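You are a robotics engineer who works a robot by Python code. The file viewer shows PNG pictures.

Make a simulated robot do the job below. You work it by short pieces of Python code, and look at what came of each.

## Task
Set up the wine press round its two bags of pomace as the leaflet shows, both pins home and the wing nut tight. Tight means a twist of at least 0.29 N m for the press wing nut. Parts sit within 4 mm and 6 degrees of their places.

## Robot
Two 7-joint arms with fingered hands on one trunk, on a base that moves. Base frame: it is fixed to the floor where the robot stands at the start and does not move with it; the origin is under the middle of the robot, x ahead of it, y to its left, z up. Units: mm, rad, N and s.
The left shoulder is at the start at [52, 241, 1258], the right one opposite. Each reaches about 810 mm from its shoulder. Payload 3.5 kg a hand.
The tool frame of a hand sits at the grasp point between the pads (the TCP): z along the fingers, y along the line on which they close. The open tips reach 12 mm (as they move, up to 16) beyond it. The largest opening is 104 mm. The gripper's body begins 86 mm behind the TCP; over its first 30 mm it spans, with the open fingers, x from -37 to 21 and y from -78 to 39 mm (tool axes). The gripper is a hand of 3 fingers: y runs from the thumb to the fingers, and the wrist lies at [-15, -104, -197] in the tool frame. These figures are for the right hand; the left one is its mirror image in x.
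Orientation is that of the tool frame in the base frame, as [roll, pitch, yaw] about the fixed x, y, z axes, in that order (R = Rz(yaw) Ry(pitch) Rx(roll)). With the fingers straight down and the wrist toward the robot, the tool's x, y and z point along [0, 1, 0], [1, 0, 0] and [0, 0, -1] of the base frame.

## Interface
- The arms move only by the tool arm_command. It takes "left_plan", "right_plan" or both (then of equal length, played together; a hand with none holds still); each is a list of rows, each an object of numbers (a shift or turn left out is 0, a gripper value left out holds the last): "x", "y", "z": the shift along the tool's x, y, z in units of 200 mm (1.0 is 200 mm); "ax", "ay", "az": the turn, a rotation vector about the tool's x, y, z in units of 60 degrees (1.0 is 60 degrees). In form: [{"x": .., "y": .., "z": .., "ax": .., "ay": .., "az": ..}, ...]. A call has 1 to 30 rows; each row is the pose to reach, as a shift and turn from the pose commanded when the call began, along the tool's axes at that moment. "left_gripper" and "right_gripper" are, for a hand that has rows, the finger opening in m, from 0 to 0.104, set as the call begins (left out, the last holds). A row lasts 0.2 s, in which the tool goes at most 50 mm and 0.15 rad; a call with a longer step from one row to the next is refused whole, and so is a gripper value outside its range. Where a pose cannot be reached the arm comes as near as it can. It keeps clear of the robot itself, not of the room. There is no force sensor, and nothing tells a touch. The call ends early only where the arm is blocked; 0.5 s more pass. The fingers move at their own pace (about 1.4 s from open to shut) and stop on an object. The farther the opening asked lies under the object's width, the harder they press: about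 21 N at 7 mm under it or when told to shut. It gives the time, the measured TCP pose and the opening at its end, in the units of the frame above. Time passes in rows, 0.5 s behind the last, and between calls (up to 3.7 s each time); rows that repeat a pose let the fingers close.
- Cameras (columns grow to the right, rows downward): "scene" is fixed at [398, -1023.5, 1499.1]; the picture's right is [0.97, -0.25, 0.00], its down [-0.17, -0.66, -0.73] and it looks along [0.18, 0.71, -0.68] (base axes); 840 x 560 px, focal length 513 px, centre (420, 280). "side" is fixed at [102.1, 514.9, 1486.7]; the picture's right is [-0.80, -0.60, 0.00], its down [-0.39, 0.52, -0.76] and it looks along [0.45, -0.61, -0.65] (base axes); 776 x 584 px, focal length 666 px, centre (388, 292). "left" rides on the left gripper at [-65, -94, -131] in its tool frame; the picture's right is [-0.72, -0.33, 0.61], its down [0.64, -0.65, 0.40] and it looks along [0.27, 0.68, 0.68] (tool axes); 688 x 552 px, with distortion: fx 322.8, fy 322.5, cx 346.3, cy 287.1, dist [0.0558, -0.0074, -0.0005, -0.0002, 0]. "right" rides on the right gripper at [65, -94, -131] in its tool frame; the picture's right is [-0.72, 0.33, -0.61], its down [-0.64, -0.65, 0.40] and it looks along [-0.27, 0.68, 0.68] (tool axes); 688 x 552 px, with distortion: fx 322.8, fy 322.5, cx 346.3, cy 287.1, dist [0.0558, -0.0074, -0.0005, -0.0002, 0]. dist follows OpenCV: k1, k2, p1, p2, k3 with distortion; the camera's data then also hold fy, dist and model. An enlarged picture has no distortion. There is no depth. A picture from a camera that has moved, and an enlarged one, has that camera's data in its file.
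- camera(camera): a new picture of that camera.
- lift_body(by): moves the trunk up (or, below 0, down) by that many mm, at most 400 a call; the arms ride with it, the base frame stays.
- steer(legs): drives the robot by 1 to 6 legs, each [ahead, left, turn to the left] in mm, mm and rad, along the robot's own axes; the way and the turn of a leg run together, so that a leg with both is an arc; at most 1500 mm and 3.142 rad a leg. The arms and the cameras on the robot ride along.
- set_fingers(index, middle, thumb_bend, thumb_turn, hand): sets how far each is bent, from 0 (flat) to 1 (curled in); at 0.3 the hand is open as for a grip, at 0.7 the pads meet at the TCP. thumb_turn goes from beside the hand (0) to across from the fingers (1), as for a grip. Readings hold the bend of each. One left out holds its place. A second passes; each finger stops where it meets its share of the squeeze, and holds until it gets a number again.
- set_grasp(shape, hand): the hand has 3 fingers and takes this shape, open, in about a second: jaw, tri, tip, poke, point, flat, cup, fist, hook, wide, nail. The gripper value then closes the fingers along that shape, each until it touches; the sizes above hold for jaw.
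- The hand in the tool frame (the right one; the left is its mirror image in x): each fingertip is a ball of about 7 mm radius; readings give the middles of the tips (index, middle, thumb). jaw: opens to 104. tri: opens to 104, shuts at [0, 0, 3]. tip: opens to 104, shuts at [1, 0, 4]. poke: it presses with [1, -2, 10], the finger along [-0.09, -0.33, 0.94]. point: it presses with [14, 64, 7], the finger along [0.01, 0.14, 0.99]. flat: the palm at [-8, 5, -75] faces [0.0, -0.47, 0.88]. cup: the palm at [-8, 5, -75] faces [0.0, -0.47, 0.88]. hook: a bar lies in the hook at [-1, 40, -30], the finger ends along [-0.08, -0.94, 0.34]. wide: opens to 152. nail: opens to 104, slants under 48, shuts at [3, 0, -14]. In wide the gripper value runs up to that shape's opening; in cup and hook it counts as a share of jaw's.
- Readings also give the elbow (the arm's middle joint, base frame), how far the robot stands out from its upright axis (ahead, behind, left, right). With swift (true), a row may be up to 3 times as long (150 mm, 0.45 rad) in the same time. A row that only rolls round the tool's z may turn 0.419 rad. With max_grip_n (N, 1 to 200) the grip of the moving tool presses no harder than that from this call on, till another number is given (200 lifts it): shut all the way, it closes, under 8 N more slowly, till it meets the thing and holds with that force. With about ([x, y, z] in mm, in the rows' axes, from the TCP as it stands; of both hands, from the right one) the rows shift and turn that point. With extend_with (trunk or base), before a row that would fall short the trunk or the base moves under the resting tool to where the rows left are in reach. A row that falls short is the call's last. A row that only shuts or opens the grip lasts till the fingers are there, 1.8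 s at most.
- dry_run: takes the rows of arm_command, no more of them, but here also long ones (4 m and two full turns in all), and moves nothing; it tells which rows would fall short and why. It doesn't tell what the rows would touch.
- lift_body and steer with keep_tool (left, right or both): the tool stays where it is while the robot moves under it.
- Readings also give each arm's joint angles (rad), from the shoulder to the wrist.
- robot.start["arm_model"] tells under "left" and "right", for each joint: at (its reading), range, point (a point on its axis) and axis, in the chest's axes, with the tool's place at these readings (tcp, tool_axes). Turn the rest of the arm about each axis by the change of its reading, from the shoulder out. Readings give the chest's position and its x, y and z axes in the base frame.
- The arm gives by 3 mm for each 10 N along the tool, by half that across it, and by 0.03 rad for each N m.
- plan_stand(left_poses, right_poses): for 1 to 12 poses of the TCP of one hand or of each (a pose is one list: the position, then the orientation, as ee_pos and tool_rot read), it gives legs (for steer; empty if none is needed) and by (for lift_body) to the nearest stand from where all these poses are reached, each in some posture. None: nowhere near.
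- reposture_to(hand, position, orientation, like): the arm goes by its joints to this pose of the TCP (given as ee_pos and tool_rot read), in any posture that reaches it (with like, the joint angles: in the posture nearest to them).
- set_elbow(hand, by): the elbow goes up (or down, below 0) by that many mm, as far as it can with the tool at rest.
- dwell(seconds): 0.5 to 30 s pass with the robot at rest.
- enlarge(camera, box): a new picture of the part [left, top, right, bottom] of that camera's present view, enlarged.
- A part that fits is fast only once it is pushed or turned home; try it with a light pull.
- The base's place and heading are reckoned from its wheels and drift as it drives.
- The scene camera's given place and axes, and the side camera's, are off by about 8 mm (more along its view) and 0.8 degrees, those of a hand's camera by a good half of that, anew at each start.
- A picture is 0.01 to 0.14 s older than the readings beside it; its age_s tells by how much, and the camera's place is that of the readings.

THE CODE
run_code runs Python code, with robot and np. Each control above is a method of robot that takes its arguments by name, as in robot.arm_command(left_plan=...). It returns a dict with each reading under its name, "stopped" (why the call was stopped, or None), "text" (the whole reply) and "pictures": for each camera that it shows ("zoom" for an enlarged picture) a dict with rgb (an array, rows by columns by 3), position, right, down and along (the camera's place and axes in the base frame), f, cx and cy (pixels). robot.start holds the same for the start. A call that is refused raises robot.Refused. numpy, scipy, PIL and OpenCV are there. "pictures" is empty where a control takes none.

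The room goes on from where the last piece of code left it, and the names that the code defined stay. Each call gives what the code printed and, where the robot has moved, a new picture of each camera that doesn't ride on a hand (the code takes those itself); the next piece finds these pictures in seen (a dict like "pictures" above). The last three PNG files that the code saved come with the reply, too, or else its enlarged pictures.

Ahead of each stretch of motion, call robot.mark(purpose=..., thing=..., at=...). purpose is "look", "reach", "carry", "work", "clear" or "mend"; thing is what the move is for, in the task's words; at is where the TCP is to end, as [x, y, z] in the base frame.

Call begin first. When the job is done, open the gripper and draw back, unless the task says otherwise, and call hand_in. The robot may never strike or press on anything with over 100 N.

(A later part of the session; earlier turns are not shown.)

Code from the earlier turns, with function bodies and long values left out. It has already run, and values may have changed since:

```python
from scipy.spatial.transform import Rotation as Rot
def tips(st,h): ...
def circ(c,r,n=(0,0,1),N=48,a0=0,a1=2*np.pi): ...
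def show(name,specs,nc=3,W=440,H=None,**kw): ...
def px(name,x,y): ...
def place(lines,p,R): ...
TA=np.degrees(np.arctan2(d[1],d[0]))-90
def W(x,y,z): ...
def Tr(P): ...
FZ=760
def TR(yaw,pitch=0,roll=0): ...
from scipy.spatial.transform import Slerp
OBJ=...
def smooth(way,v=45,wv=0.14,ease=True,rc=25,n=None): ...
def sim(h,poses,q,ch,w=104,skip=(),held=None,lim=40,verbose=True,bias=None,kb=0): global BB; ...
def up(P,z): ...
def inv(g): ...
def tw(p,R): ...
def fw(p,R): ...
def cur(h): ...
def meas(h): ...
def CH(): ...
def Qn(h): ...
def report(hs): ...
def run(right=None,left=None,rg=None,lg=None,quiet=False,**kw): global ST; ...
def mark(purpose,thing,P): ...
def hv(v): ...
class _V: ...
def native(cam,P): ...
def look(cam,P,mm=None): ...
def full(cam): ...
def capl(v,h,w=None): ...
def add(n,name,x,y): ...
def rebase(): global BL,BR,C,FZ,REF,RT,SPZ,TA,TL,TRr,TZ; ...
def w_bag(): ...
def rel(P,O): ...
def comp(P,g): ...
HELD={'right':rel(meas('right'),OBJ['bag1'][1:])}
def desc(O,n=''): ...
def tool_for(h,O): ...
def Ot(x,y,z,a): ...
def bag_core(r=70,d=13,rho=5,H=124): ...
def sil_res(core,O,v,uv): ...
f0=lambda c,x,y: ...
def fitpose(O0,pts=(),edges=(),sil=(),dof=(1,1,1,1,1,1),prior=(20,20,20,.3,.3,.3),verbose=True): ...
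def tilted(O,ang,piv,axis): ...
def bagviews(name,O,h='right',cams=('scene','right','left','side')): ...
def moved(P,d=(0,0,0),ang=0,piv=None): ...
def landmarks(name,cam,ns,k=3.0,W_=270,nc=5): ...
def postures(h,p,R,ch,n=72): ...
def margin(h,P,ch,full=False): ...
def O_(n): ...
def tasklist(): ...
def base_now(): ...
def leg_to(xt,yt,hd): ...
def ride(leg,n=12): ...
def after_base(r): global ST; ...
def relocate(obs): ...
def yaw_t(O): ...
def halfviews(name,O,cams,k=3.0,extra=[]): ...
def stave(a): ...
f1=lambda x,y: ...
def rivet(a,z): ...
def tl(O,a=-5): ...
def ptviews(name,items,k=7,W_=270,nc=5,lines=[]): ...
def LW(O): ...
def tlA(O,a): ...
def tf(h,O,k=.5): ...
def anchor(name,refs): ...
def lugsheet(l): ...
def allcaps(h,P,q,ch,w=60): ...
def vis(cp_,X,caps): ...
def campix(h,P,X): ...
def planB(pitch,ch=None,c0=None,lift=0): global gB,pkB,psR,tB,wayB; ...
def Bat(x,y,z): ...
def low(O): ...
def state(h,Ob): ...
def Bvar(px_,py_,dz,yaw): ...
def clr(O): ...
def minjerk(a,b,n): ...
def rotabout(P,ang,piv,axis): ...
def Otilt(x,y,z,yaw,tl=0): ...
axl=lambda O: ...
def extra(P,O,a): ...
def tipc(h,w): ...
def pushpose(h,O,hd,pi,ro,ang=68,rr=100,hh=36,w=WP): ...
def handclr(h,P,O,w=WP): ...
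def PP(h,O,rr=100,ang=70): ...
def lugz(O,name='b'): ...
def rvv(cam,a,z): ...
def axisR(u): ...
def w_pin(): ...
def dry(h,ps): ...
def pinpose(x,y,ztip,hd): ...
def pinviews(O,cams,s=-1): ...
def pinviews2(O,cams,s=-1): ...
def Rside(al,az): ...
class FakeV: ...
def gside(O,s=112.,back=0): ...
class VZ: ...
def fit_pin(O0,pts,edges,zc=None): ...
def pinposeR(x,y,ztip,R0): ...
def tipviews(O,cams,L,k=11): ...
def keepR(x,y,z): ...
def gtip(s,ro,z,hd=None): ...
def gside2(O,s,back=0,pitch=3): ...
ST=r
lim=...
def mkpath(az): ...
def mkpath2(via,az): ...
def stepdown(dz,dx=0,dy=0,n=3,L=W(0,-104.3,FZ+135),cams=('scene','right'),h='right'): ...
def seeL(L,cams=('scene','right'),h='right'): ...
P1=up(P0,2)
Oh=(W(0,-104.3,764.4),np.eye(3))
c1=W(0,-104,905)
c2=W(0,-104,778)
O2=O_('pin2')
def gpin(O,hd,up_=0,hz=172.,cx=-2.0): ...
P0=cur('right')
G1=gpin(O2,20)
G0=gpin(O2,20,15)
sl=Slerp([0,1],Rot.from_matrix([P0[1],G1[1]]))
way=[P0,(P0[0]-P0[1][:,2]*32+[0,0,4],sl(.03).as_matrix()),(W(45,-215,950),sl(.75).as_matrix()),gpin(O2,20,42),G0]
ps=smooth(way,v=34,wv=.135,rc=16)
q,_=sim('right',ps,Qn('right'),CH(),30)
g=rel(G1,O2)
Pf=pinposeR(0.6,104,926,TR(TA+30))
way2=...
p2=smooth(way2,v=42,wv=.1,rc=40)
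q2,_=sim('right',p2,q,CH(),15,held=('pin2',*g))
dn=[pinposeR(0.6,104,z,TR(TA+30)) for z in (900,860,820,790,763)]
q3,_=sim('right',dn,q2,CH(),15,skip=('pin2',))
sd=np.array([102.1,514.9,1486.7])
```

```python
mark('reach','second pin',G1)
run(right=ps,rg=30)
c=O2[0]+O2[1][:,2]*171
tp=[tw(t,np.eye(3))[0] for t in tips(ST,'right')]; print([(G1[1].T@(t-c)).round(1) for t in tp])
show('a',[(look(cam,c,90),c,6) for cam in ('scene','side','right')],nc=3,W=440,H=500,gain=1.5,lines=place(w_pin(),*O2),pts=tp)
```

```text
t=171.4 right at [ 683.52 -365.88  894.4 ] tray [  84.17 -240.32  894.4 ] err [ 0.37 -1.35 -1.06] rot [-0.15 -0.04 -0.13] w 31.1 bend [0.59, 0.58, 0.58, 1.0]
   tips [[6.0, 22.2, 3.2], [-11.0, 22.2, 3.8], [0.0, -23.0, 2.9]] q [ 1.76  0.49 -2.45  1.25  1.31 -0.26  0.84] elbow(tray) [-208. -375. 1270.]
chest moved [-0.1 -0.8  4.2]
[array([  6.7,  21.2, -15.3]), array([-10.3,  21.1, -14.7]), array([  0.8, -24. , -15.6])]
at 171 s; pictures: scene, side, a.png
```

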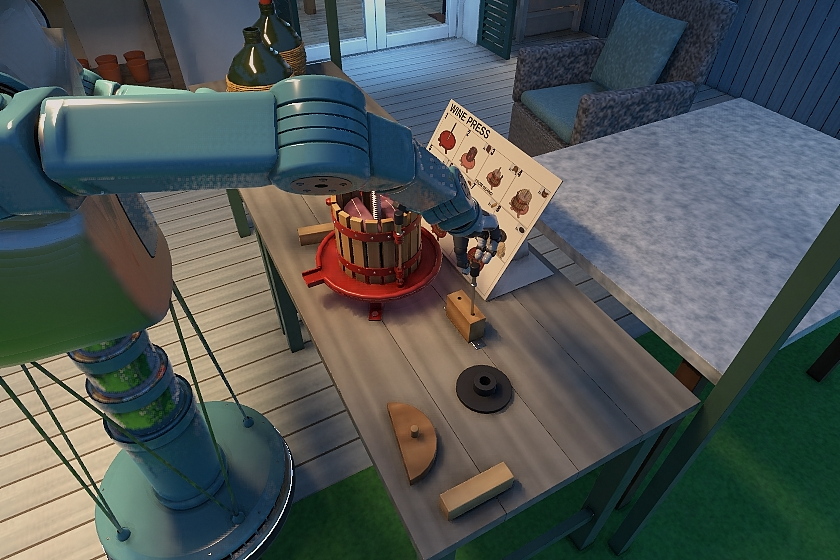

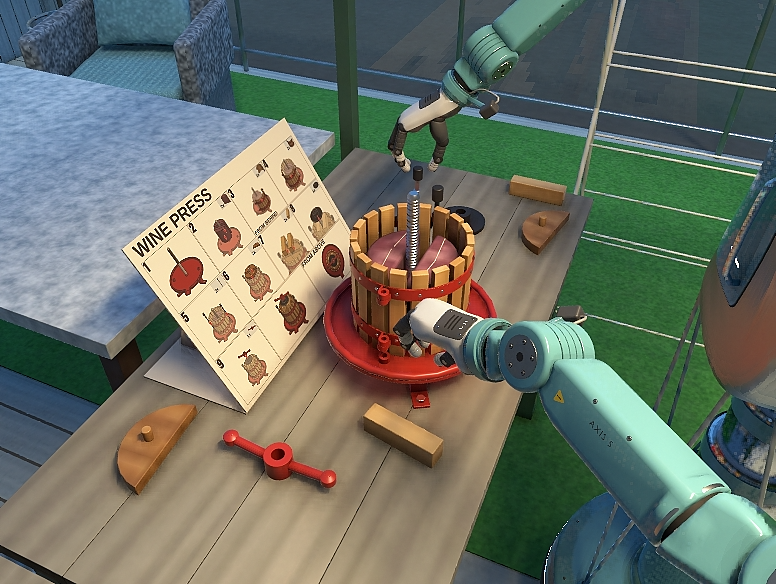

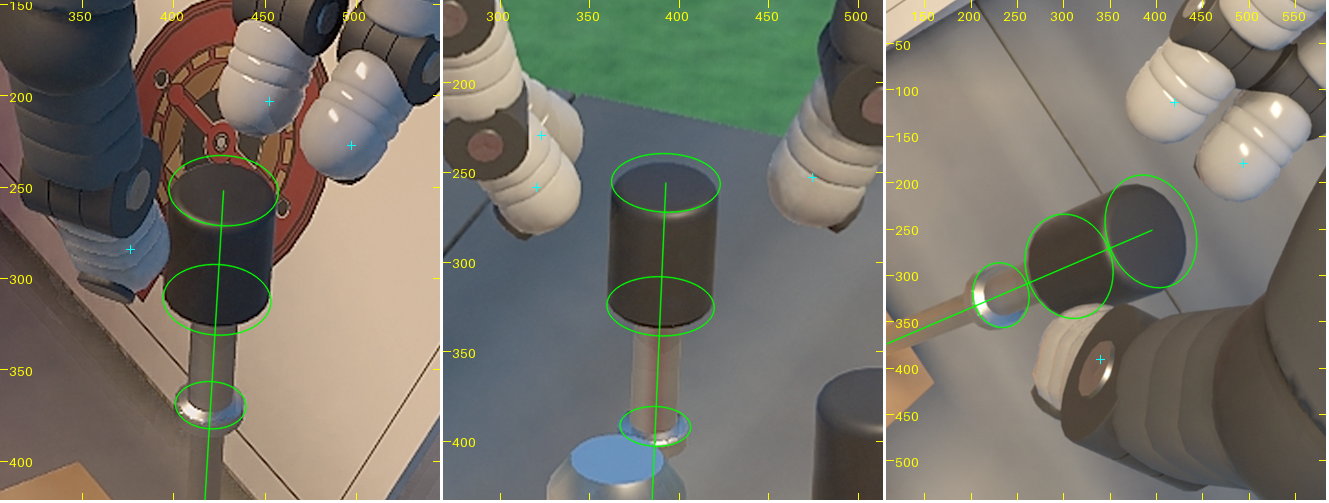

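```python
ch=CH(); Pc=cur('right'); qs,Es=postures('right',Pc[0],Pc[1],ch,n=36)
way2=[G1,(G1[0]+O2[1][:,2]*80,G1[1]),pinposeR(72,-170,935,TR(TA+24)),pinposeR(58,-20,938,TR(TA+30)),pinposeR(30,75,935,TR(TA+33)),pinposeR(0.6,105,926,TR(TA+33))]
p2=smooth(way2,v=42,wv=.1,rc=35); dn=[pinposeR(0.6,104,z,TR(TA+33)) for z in (900,860,820,790,763)]
for qi,Ei in zip(qs,Es):
    if np.minimum(qi-lim[:,0],lim[:,1]-qi).min()>0.1 and 1060<Ei[2]<1280 and Tr(Ei)[1]<-300:
        print('start',qi.round(2),Tr(Ei).round())
        q2,_=sim('right',p2,qi,ch,15,held=('pin2',*g)); q3,_=sim('right',dn,q2,ch,15,skip=('pin2',),lim=15)
```

```text
start [ 1.76  0.5  -2.43  1.26  1.32 -0.27  0.81] [-210. -378. 1267.]
right rows 15 ikerr 0.1 q_end [ 2.14 -0.11 -2.16  1.27  1.77 -0.68  0.85] margin [0.8  0.29 0.13 1.04 1.06 1.32 2.15] elbow_end(tray) [-218. -191. 1386.] maxdq 0.10
    [(0.7, 'pin2-holder', 0), (9.3, 'pin2-halfA', 13), (12.8, 'pin2-halfB', 14), (39.7, 'pin2-spindle', 10)]
right rows 5 ikerr 0.0 q_end [ 1.87 -0.26 -2.44  1.18  1.44 -0.42  1.21] margin [0.85 0.15 0.13 1.14 1.14 1.38 1.8 ] elbow_end(tray) [-203. -154. 1301.] maxdq 0.09
    [(8.3, 'tip-halfB', 4), (12.6, 'tip-halfA', 4)]
start [ 1.67  0.57 -2.24  1.26  1.27 -0.37  0.72] [-218. -393. 1248.]
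right rows 15 ikerr 0.1 q_end [ 2.05 -0.06 -2.02  1.27  1.61 -0.79  0.87] margin [0.89 0.34 0.32 1.04 1.2  1.22 2.13] elbow_end(tray) [-206. -204. 1365.] maxdq 0.10
    [(0.7, 'pin2-holder', 0), (9.3, 'pin2-halfA', 13), (12.8, 'pin2-halfB', 14), (39.7, 'pin2-spindle', 10)]
right rows 5 ikerr 0.0 q_end [ 1.77 -0.16 -2.25  1.18  1.29 -0.56  1.14] margin [0.95 0.24 0.32 1.14 1.3  1.26 1.86] elbow_end(tray) [-194. -177. 1277.] maxdq 0.08
    [(8.3, 'tip-halfB', 4), (12.6, 'tip-halfA', 4)]
start [ 1.57  0.63 -2.04  1.26  1.2  -0.47  0.63] [-226. -405. 1226.]
right rows 15 ikerr 0.1 q_end [ 1.95 -0.02 -1.86  1.27  1.46 -0.91  0.87] margin [1.   0.38 0.53 1.04 1.33 1.1  2.13] elbow_end(tray) [-197. -214. 1340.] maxdq 0.10
    [(0.7, 'pin2-holder', 0), (9.3, 'pin2-halfA', 13), (12.8, 'pin2-halfB', 14), (39.7, 'pin2-spindle', 10)]
right rows 5 ikerr 0.0 q_end [ 1.67 -0.09 -2.06  1.18  1.16 -0.69  1.07] margin [1.05 0.31 0.5  1.14 1.45 1.14 1.94] elbow_end(tray) [-190. -195. 1251.] maxdq 0.08
    [(8.3, 'tip-halfB', 4), (12.6, 'tip-halfA', 4)]
start [ 1.46  0.66 -1.83  1.26  1.14 -0.57  0.55] [-235. -412. 1203.]
right rows 15 ikerr 0.1 q_end [ 1.84  0.   -1.7   1.27  1.32 -1.03  0.84] margin [1.13 0.4  0.74 1.04 1.45 0.98 2.16] elbow_end(tray) [-190. -221. 1312.] maxdq 0.10
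    [(0.7, 'pin2-holder', 0), (9.3, 'pin2-halfA', 13), (12.8, 'pin2-halfB', 14), (39.7, 'pin2-spindle', 10)]
right rows 5 ikerr 0.0 q_end [ 1.56 -0.05 -1.89  1.18  1.04 -0.8   0.98] margin [1.17 0.35 0.68 1.14 1.59 1.02 2.02] elbow_end(tray) [-190. -207. 1223.] maxdq 0.07
    [(8.3, 'tip-halfB', 4), (12.6, 'tip-halfA', 4)]
start [ 1.33  0.67 -1.61  1.26  1.07 -0.67  0.47] [-243. -416. 1180.]
right rows 15 ikerr 0.1 q_end [ 1.73  0.01 -1.54  1.27  1.18 -1.14  0.8 ] margin [1.24 0.41 0.96 1.04 1.56 0.86 2.21] elbow_end(tray) [-186. -222. 1283.] maxdq 0.10
    [(0.7, 'pin2-holder', 0), (9.3, 'pin2-halfA', 13), (12.8, 'pin2-halfB', 14), (39.7, 'pin2-spindle', 10)]
right rows 5 ikerr 0.0 q_end [ 1.45 -0.02 -1.71  1.18  0.93 -0.9   0.89] margin [1.28 0.38 0.85 1.14 1.72 0.9  2.11] elbow_end(tray) [-193. -213. 1196.] maxdq 0.07
    [(8.3, 'tip-halfB', 4), (12.6, 'tip-halfA', 4)]
start [ 1.21  0.67 -1.38  1.26  0.99 -0.76  0.38] [-252. -414. 1155.]
right rows 15 ikerr 0.1 q_end [ 1.62 -0.   -1.38  1.27  1.05 -1.25  0.74] margin [1.35 0.4  1.18 1.04 1.67 0.76 2.26] elbow_end(tray) [-186. -219. 1254.] maxdq 0.10
    [(0.7, 'pin2-holder', 0), (9.3, 'pin2-halfA', 13), (12.8, 'pin2-halfB', 14), (39.7, 'pin2-spindle', 10)]
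right rows 5 ikerr 0.0 q_end [ 1.35 -0.02 -1.55  1.18  0.82 -0.99  0.8 ] margin [1.39 0.38 1.02 1.14 1.85 0.79 2.2 ] elbow_end(tray) [-200. -215. 1170.] maxdq 0.07
    [(8.3, 'tip-halfB', 4), (12.6, 'tip-halfA', 4)]
start [ 1.09  0.64 -1.17  1.26  0.91 -0.85  0.3 ] [-260. -408. 1132.]
right rows 15 ikerr 0.0 q_end [ 1.51 -0.03 -1.23  1.27  0.92 -1.35  0.68] margin [1.44 0.37 1.34 1.05 1.77 0.66 2.33] elbow_end(tray) [-188. -211. 1228.] maxdq 0.10
    [(0.7, 'pin2-holder', 0), (9.3, 'pin2-halfA', 13), (12.8, 'pin2-halfB', 14), (39.7, 'pin2-spindle', 10)]
right rows 5 ikerr 0.0 q_end [ 1.25 -0.03 -1.39  1.18  0.72 -1.06  0.71] margin [1.5  0.37 1.17 1.14 1.97 0.7  2.29] elbow_end(tray) [-209. -212. 1146.] maxdq 0.07
    [(8.3, 'tip-halfB', 4), (12.6, 'tip-halfA', 4)]
start [ 0.98  0.59 -0.96  1.26  0.83 -0.93  0.21] [-267. -398. 1109.]
right rows 15 ikerr 0.0 q_end [ 1.42 -0.07 -1.09  1.27  0.8  -1.43  0.6 ] margin [1.53 0.33 1.47 1.05 1.88 0.58 2.4 ] elbow_end(tray) [-194. -201. 1205.] maxdq 0.09
    [(0.7, 'pin2-holder', 0), (9.3, 'pin2-halfA', 13), (12.8, 'pin2-halfB', 14), (39.7, 'pin2-spindle', 10)]
right rows 5 ikerr 0.0 q_end [ 1.16 -0.05 -1.25  1.18  0.61 -1.12  0.62] margin [1.59 0.34 1.32 1.14 2.09 0.62 2.38] elbow_end(tray) [-220. -207. 1125.] maxdq 0.08
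    [(8.3, 'tip-halfB', 4), (12.6, 'tip-halfA', 4)]
start [ 0.9   0.53 -0.77  1.26  0.74 -1.    0.12] [-274. -384. 1089.]
right rows 15 ikerr 0.0 q_end [ 1.34 -0.12 -0.96  1.27  0.68 -1.49  0.53] margin [1.61 0.28 1.6  1.05 1.99 0.49 2.47] elbow_end(tray) [-201. -189. 1185.] maxdq 0.10
    [(0.7, 'pin2-holder', 0), (9.3, 'pin2-halfA', 13), (12.8, 'pin2-halfB', 14), (39.7, 'pin2-spindle', 10)]
right rows 5 ikerr 0.0 q_end [ 1.08 -0.08 -1.11  1.18  0.52 -1.17  0.54] margin [1.67 0.3  1.45 1.14 2.21 0.55 2.46] elbow_end(tray) [-231. -198. 1108.] maxdq 0.08
    [(8.3, 'tip-halfB', 4), (12.6, 'tip-halfA', 4)]
start [ 0.82  0.45 -0.59  1.26  0.65 -1.07  0.02] [-279. -367. 1071.]
right rows 15 ikerr 0.0 q_end [ 1.27 -0.18 -0.84  1.27  0.55 -1.55  0.45] margin [1.67 0.22 1.72 1.05 2.11 0.41 2.55] elbow_end(tray) [-209. -174. 1168.] maxdq 0.10
    [(0.7, 'pin2-holder', 0), (9.3, 'pin2-halfA', 13), (12.8, 'pin2-halfB', 14), (39.7, 'pin2-spindle', 10)]
right rows 5 ikerr 0.0 q_end [ 1.   -0.13 -0.98  1.18  0.42 -1.22  0.45] margin [1.75 0.24 1.58 1.14 2.33 0.5  2.55] elbow_end(tray) [-243. -188. 1093.] maxdq 0.08
    [(8.3, 'tip-halfB', 4), (12.6, 'tip-halfA', 4)]
at 171 s; pictures: none, as the robot has not moved
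```

```python
r=robot.set_elbow(hand='right',by=-115); ST=r; report(['right'])
run(right=minjerk(cur('right'),G1,2),rg=21,quiet=True)
tp=[tw(t,np.eye(3))[0] for t in tips(ST,'right')]; print([(G1[1].T@(t-c)).round(1) for t in tp])
show('a',[(look(cam,c,90),c,6) for cam in ('scene','side','right')],nc=3,W=440,H=500,gain=1.5,lines=place(w_pin(),*O2),pts=tp); report(['right'])
```

```text
t=173.2 right at [ 683.72 -364.58  896.3 ] tray [  84.66 -239.1   896.3 ] err [ 0.57 -0.05  0.84] rot [-0.15 -0.04 -0.13] w 31.1 bend [0.59, 0.58, 0.58, 1.0]
   tips [[6.0, 22.2, 3.2], [-11.0, 22.2, 3.8], [0.0, -23.0, 2.9]] q [ 1.24  0.68 -1.42  1.27  1.   -0.76  0.41] elbow(tray) [-251. -420. 1157.]
[array([ 8.5, 14.3, -0.9]), array([-9.1, 15.3, -0.2]), array([  1.9, -16.3,  -1.5])]
t=174.1 right at [ 683.22 -365.58  879.6 ] tray [  83.95 -239.96  879.6 ] err [-0.38 -0.62 -0.88] rot [-0.09 -0.13 -0.12] w 21.8 bend [0.64, 0.63, 0.62, 1.0]
   tips [[6.8, 15.5, 2.8], [-10.8, 16.6, 3.6], [0.1, -15.0, 2.2]] q [ 1.21  0.66 -1.42  1.23  0.99 -0.72  0.4 ] elbow(tray) [-251. -413. 1148.]
at 174 s; pictures: scene, side, a.png
```

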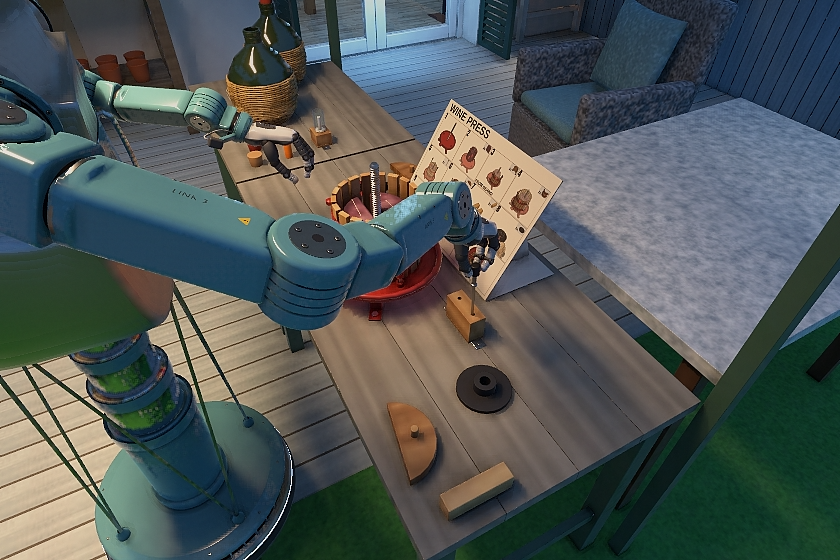

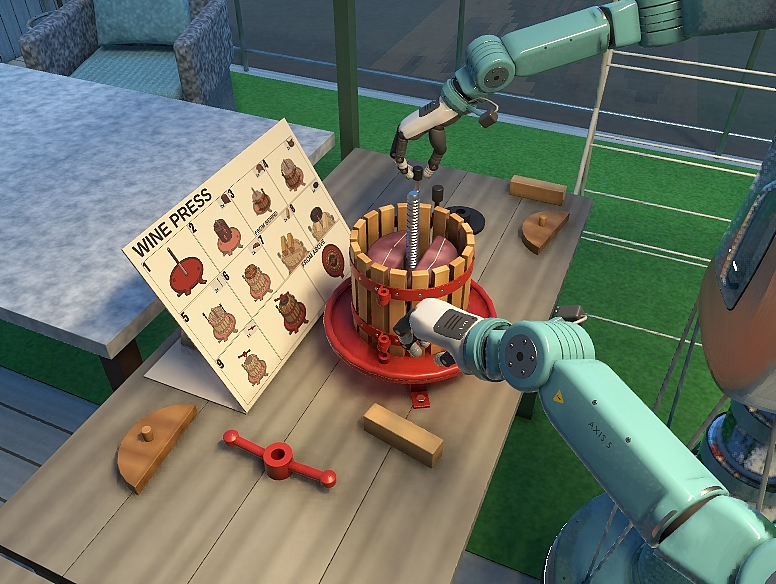

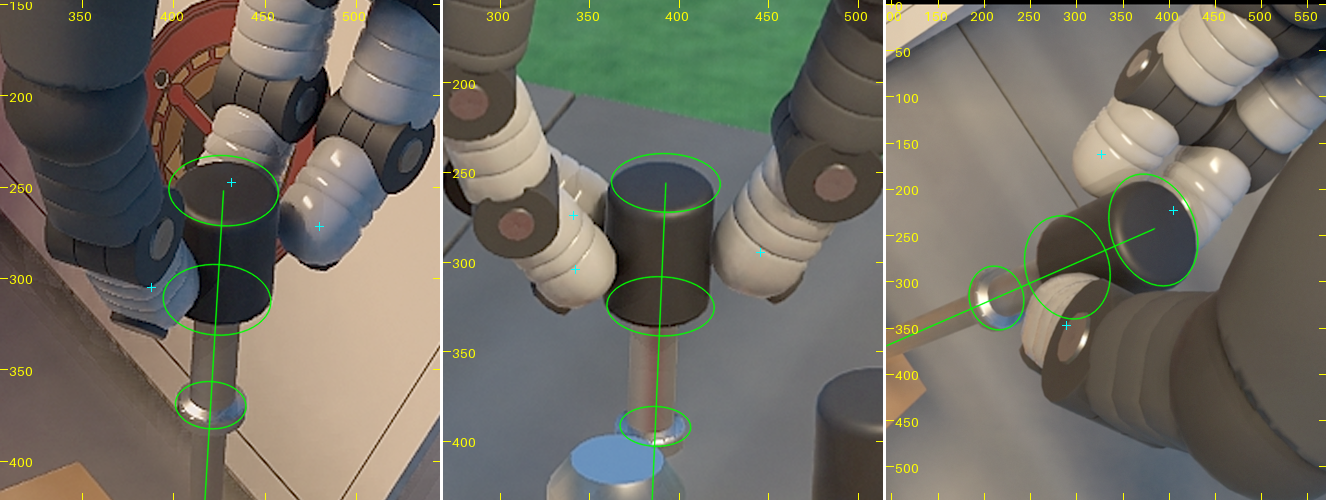

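```python
run(right=[G1]*2,rg=0,max_grip_n=7)
tp=[tw(t,np.eye(3))[0] for t in tips(ST,'right')]; print([(G1[1].T@(t-c)).round(1) for t in tp])
show('a',[(look(cam,c,90),c,6) for cam in ('scene','side','right')],nc=3,W=440,H=500,gain=1.5,lines=place(w_pin(),*O2),pts=tp)
```

```text
t=175.4 right at [ 683.22 -365.38  879.7 ] tray [  83.99 -239.77  879.7 ] err [-0.38 -0.42 -0.78] rot [-0.09 -0.13 -0.12] w 12.3 bend [0.66, 0.66, 0.65, 1.0]
   tips [[6.9, 12.0, 3.9], [-11.0, 13.4, 3.2], [0.1, -12.7, 1.8]] q [ 1.21  0.66 -1.42  1.23  0.99 -0.72  0.4 ] elbow(tray) [-251. -413. 1148.]
[array([ 8.8, 10.9,  0.1]), array([-9.1, 12.2, -0.7]), array([  2. , -13.9,  -2. ])]
at 175 s; pictures: scene, side, a.png
```

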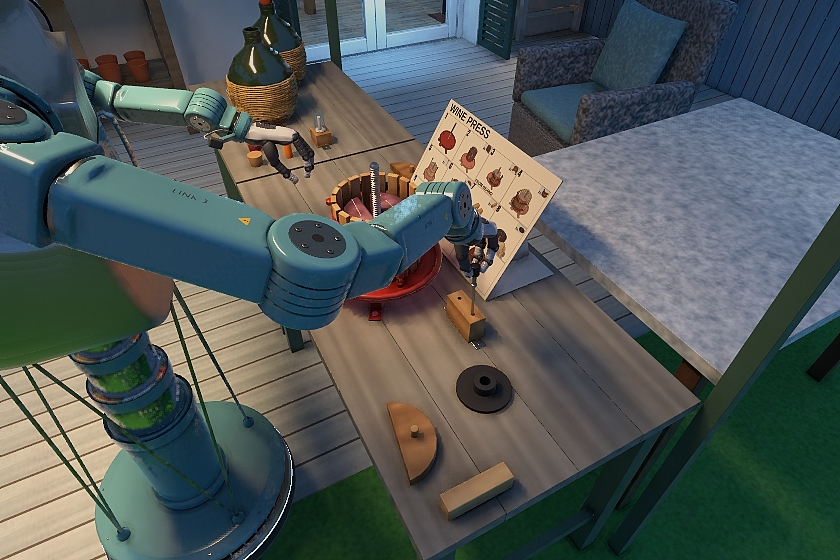

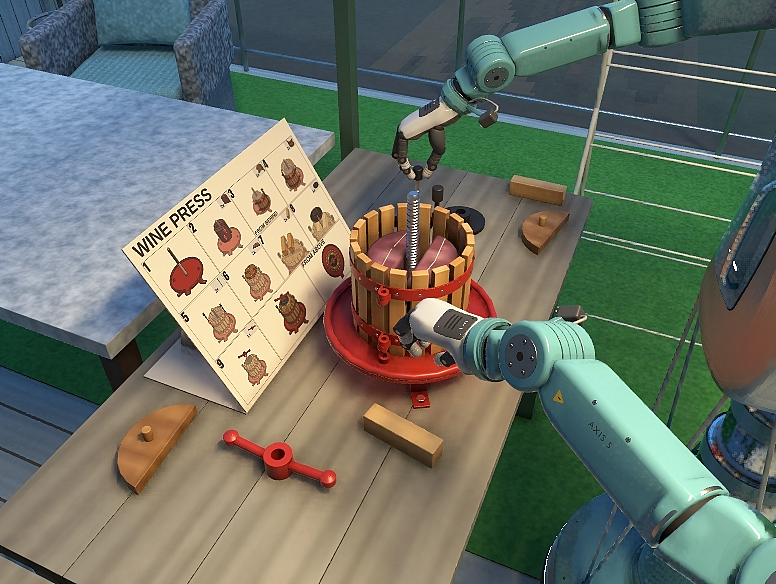

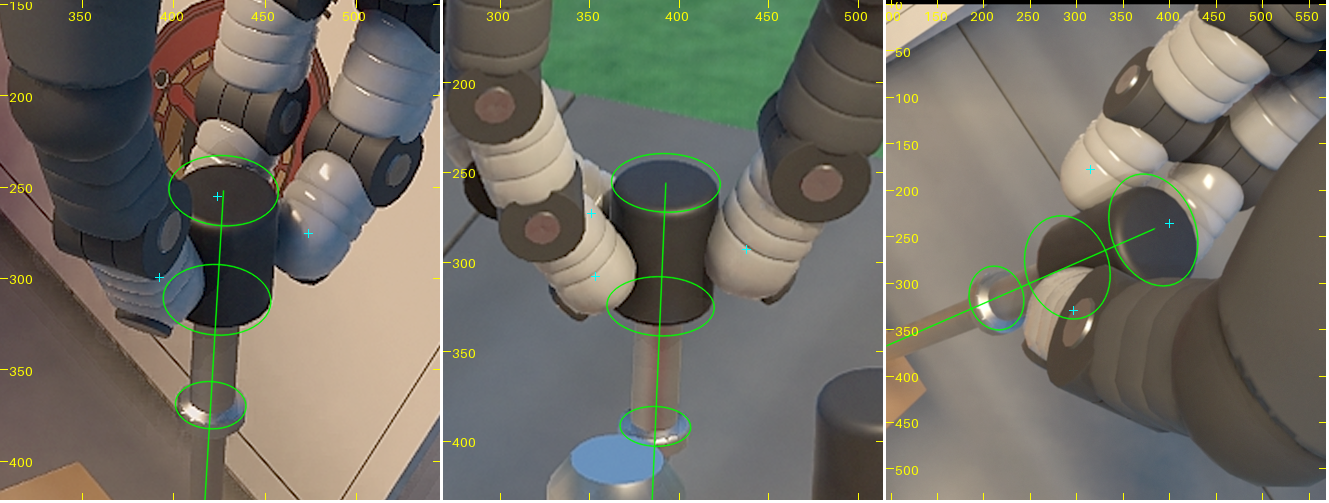

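```python
O2n=(O2[0],axisR(O2[1][:,2]*171+G1[1]@[-0.7,0,0])); HELD['right']=rel(cur('right'),O2n); g=HELD['right']
way2=[G1,(G1[0]+O2[1][:,2]*85,G1[1]),pinposeR(74,-175,938,TR(TA+24)),pinposeR(58,-20,942,TR(TA+30)),pinposeR(30,78,940,TR(TA+33)),pinposeR(0.6,106,927,TR(TA+33))]
p2=[(G1[0]+O2[1][:,2]*5,G1[1])]+smooth(way2,v=38,wv=.1,rc=30)
q2,_=sim('right',p2,Qn('right'),CH(),15,held=('pin2',*g))
mark('carry','second pin',p2[-1])
run(right=p2)
O=comp(cur('right'),HELD['right'])
pinviews(O,['side','left','scene'],s=1)
```

```text
right rows 17 ikerr 0.0 q_end [ 1.65 -0.01 -1.4   1.26  1.08 -1.24  0.75] margin [1.31 0.39 1.15 1.05 1.64 0.76 2.25] elbow_end(tray) [-186. -217. 1258.] maxdq 0.09
    [(1.2, 'pin2-holder', 1), (11.9, 'pin2-halfA', 15), (14.1, 'pin2-halfB', 16), (38.5, 'pin2-spindle', 12)]
t=179.3 right at [ 523.04  -46.57 1101.2 ] tray [  -1.04  106.74 1101.2 ] err [ 0.61 -1.1  -1.39] rot [ 0.06  0.19 -0.3 ] w 12.2 bend [0.66, 0.66, 0.65, 1.0]
   tips [[6.9, 12.0, 3.9], [-11.0, 13.4, 3.2], [0.3, -14.2, 2.6]] q [ 1.62 -0.02 -1.36  1.26  1.04 -1.26  0.73] elbow(tray) [-187. -217. 1250.]
chest moved [-1.6 -0.6  1.3]
out of view left [253.71 -38.41]
at 179 s; pictures: scene, side, a.png
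```

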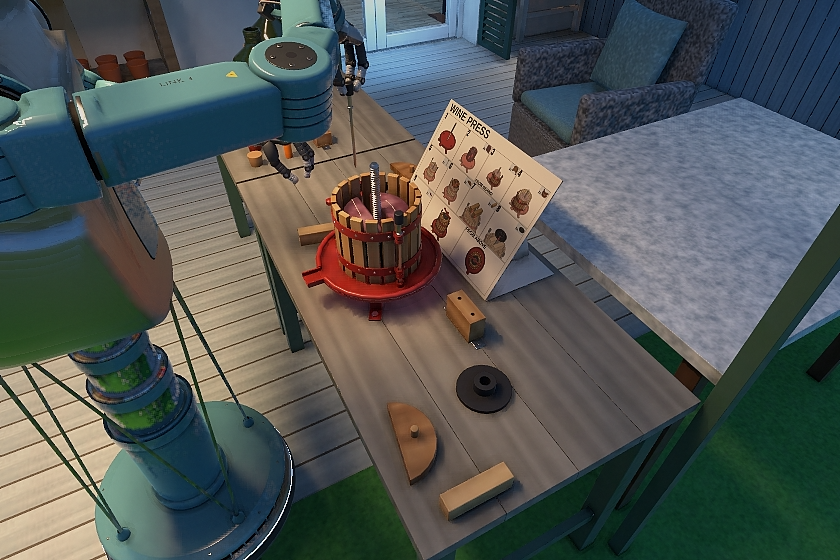

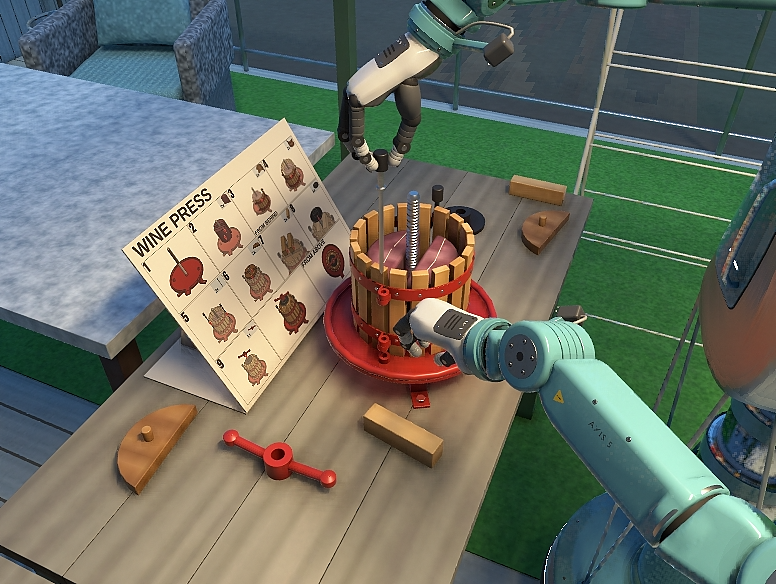

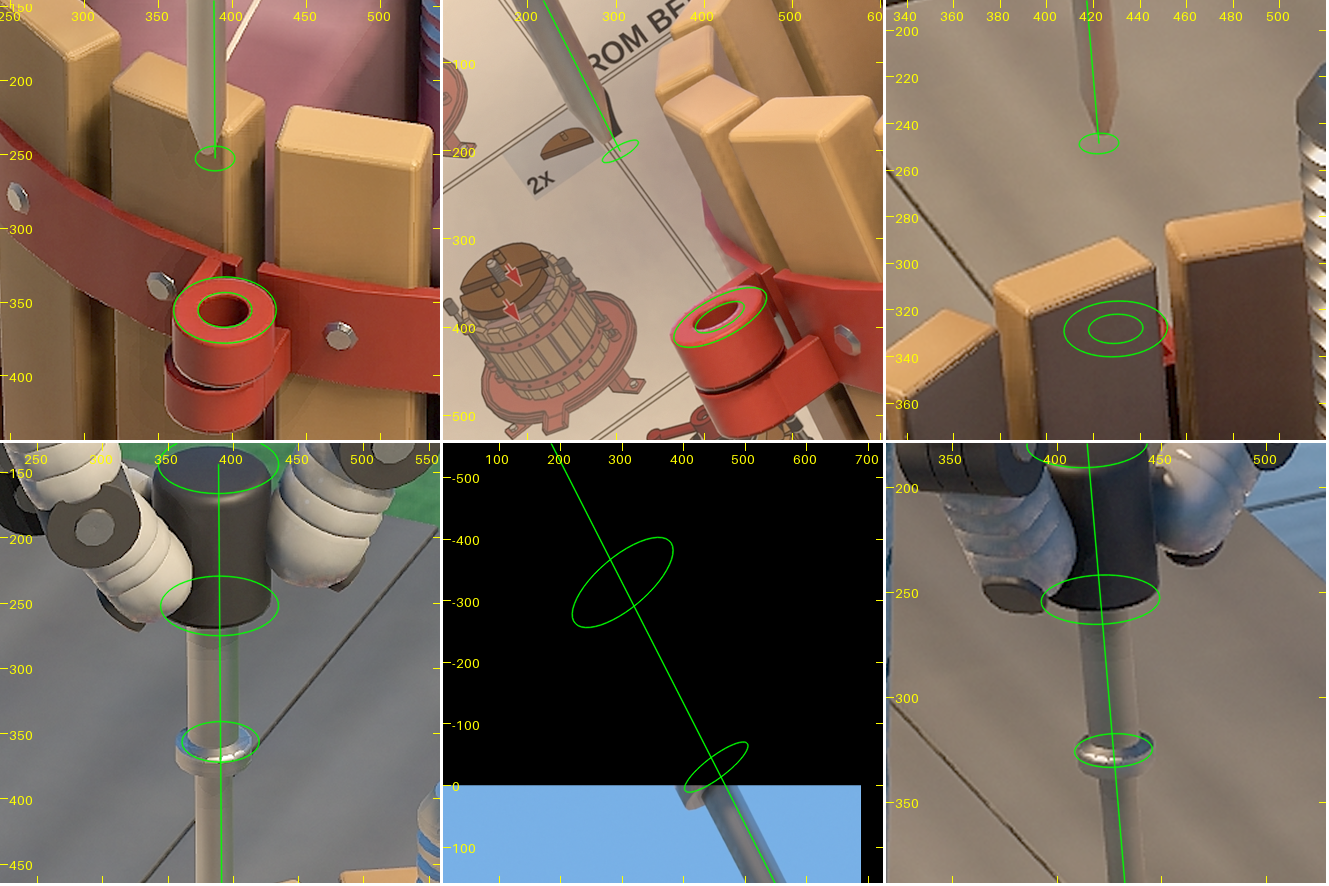

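```python
LL=W(-0.1,103.7,FZ+135)
anchor('a',[(LL,714,314)])
Op=fit_pin(O,[(0.0,*px('a',208,155)),(0.0,*px('a',609,141)),(0.0,*px('a',1101,140)),(133,*px('a',213,752)),(133,*px('a',1113,756))],[px('a',207,20),px('a',552,20),px('a',1096,20),px('a',214,860),px('a',1121,860),px('a',752,860)])
HELD['right']=rel(cur('right'),Op); RS=cur('right')[1]
Pa=pinposeR(0.5,103.6,918,RS); Pb=pinposeR(0.5,103.6,897.5,RS)
ps=smooth([cur('right'),Pa,Pb],v=10,wv=.035,rc=5); print(len(ps))
mark('work','second pin',pinposeR(0.5,103.6,763,RS))
run(right=ps)
def seeL2(L,k=13):
    O=comp(cur('right'),HELD['right']); print('tip',Tr(O[0]))
    col=O[0]+O[1]@[0,0,160]; ln=place(w_pin(),*O)+[circ(L,4.1),circ(L,8)]; c=L+[0,0,-2]
    sp=[(look(cam,c,40),c,k) for cam in ('side','left')]+[(look(cam,col,70),col,6.5) for cam in ('side','scene')]
    show('a',sp,nc=2,W=520,H=440,gain=1.5,lines=ln); return O
O=seeL2(LL)
```

```text
anchor left [-0.2  -0.43 -0.36] [-0.02  0.07 -0.07] [0. 0.]
res [ 0.3 -0.8  0.1  0.   0.5 -0.5  0.2  0.4  0.2  0.4 -0.3  0.8  0.4 -0.3 -0.5  0.3] sd [0.24 0.23 0.19]
tip [  1.49 105.62 928.07] head [   0.97  107.48 1100.06] tilt [-0.17  0.62]
5
t=180.9 right at [ 521.83  -49.37 1070.7 ] tray [  -2.84  104.28 1070.7 ] err [-1.02  0.01 -1.34] rot [-0.01 -0.2  -0.19] w 9.9 bend [0.66, 0.65, 0.66, 1.0]
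   tips [[6.9, 12.0, 3.9], [-11.0, 13.4, 3.2], [0.0, -13.3, 3.3]] q [ 1.58  0.01 -1.42  1.3   1.01 -1.21  0.78] elbow(tray) [-185. -224. 1235.]
chest moved [ 1.7 -0.1 -2.9]
tip [  0.5 103.6 897.5]
at 181 s; pictures: scene, side, a.png
```

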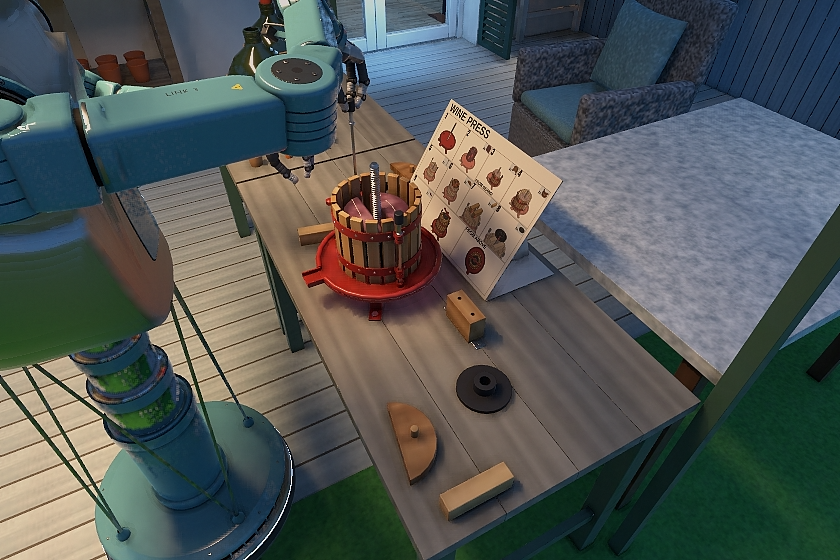

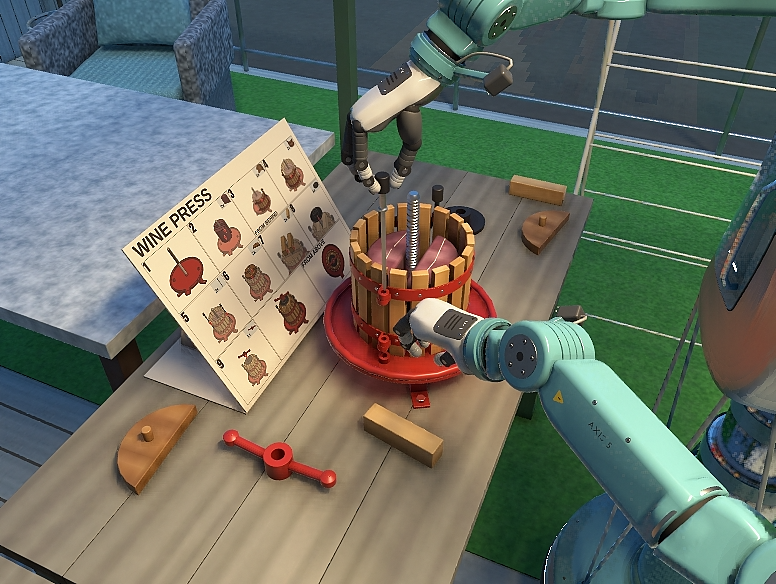

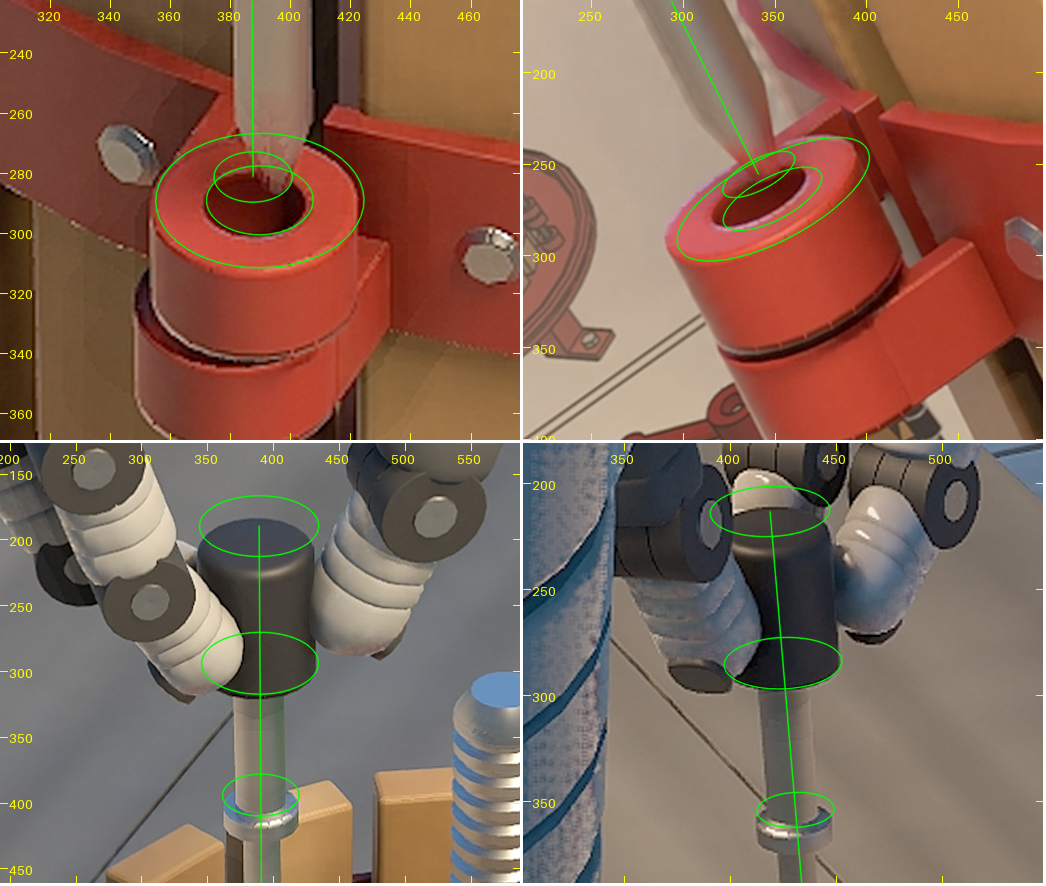

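```python
P0=cur('right'); run(right=[moved(P0,(1.5,0.4,0)),moved(P0,(1.6,0.4,-2)),moved(P0,(1.6,0.4,-5.5))])
O=seeL2(LL)
```

```text
t=181.8 right at [ 524.44  -47.57 1066.3 ] tray [   0.1   105.45 1066.3 ] err [ 0.12  1.06 -0.24] rot [-0.01 -0.2  -0.19] w 11.3 bend [0.67, 0.66, 0.65, 1.0]
   tips [[6.9, 12.0, 3.9], [-11.0, 13.4, 3.2], [0.0, -13.3, 3.3]] q [ 1.57  0.01 -1.42  1.29  1.   -1.2   0.77] elbow(tray) [-182. -225. 1233.]
tip [  2.1 104.  892. ]
at 182 s; pictures: scene, side, a.png
```

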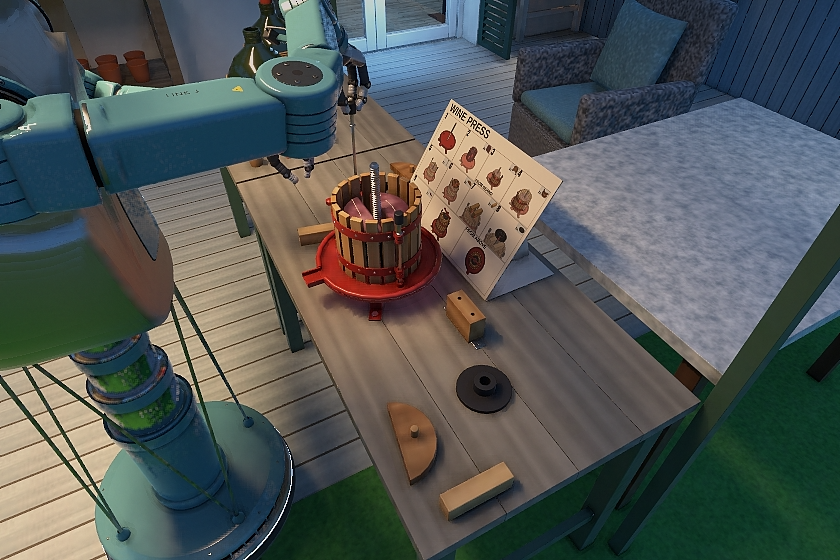

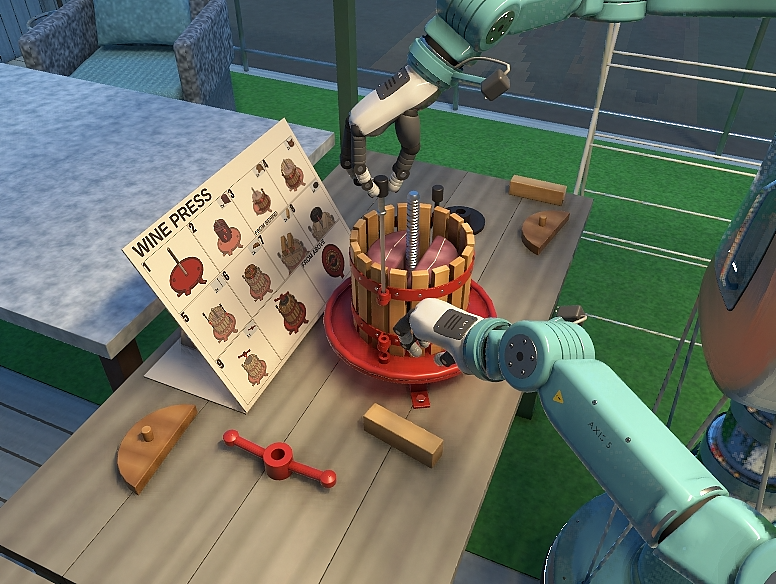

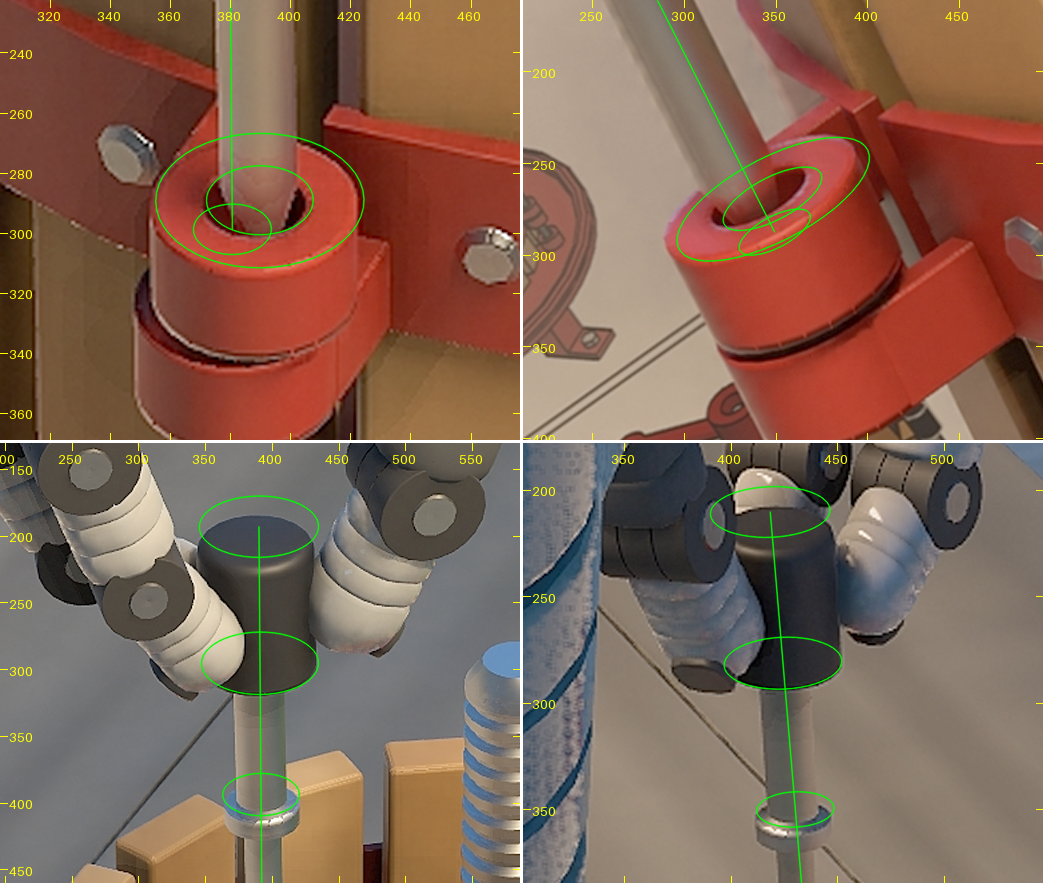

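```python
P0=cur('right'); run(right=[moved(P0,(0.2,-0.4,-3)),moved(P0,(0.3,-0.6,-7)),moved(P0,(0.3,-0.6,-11)),moved(P0,(0.3,-0.6,-14))])
O=seeL2(W(-0.1,103.7,FZ+128),k=11)
```

```text
t=182.9 right at [ 524.13  -50.87 1052.3 ] tray [  -0.93  102.3  1052.3 ] err [-0.62 -1.72 -0.24] rot [-0.01 -0.2  -0.19] w 11.3 bend [0.67, 0.66, 0.65, 1.0]
   tips [[6.9, 12.0, 3.9], [-11.0, 13.4, 3.2], [0.0, -13.3, 3.3]] q [ 1.54  0.02 -1.43  1.29  0.98 -1.18  0.78] elbow(tray) [-183. -226. 1226.]
tip [  2.4 103.4 878. ]
at 183 s; pictures: scene, side, a.png
```

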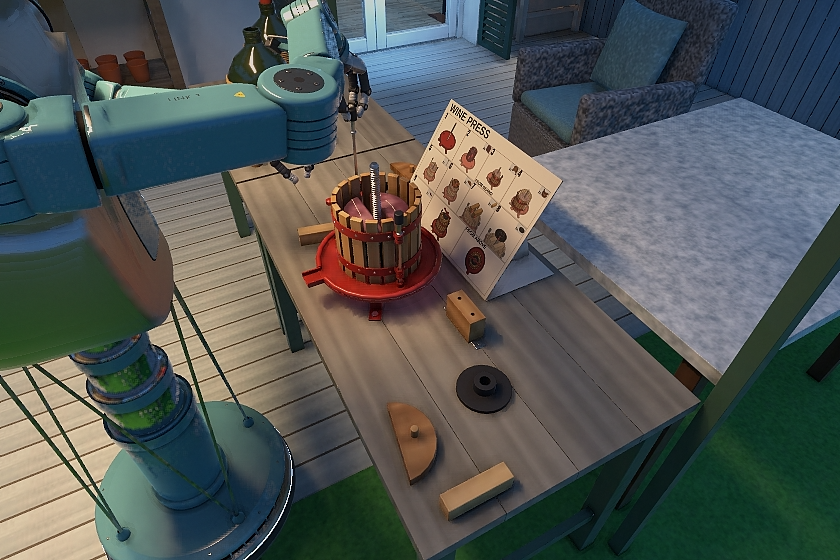

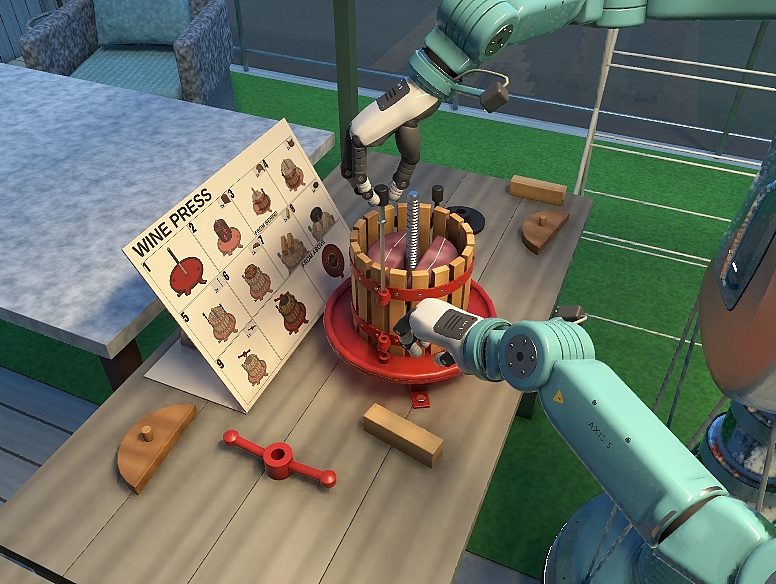

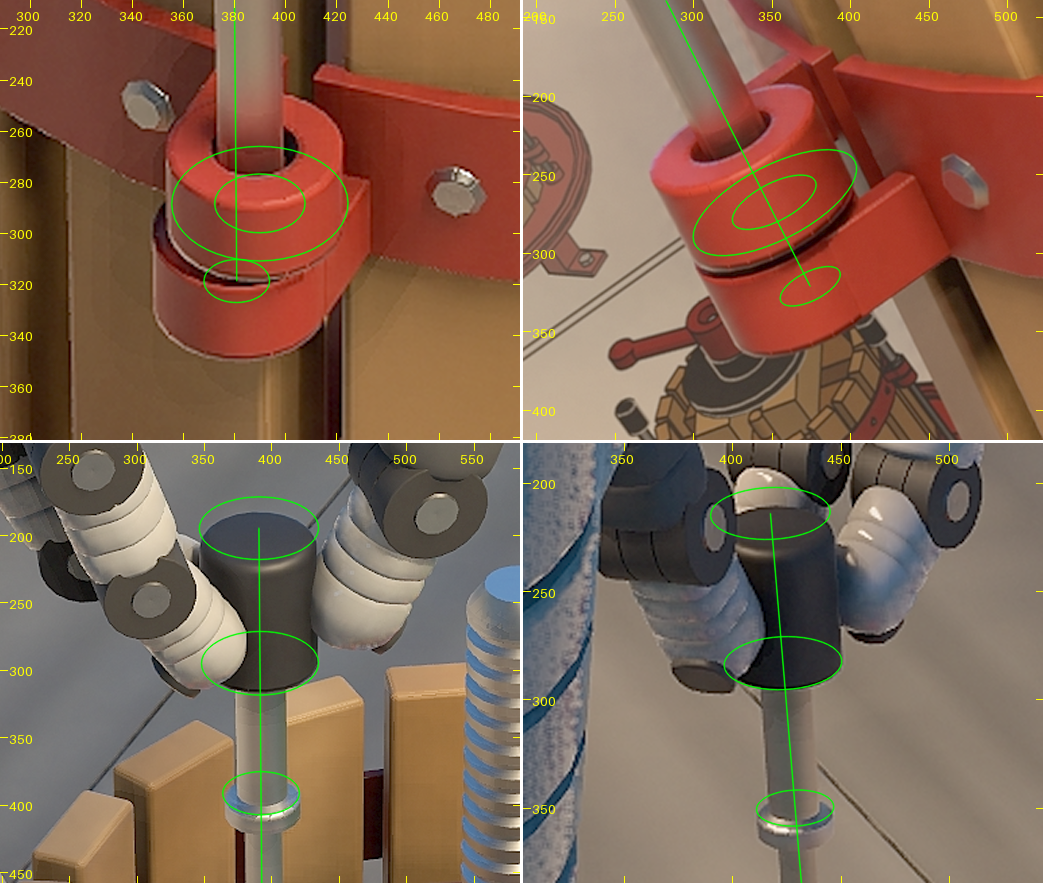

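```python
P0=cur('right'); P1=moved(P0,(-1.3,0.4,-70))
run(right=minjerk(P0,P1,7))
O=seeL2(W(-0.1,103.7,FZ+45),k=12)
```

```text
t=184.6 right at [522.43 -50.07 982.2 ] tray [ -2.41 103.47 982.2 ] err [-0.96 -1.02 -0.34] rot [-0.01 -0.2  -0.19] w 11.3 bend [0.67, 0.66, 0.65, 1.0]
   tips [[6.9, 12.0, 3.9], [-11.0, 12.0, 3.8], [0.0, -13.3, 3.3]] q [ 1.43  0.01 -1.51  1.26  0.88 -1.07  0.81] elbow(tray) [-190. -224. 1189.]
tip [  1.1 103.8 808. ]
at 185 s; pictures: scene, side, a.png
```

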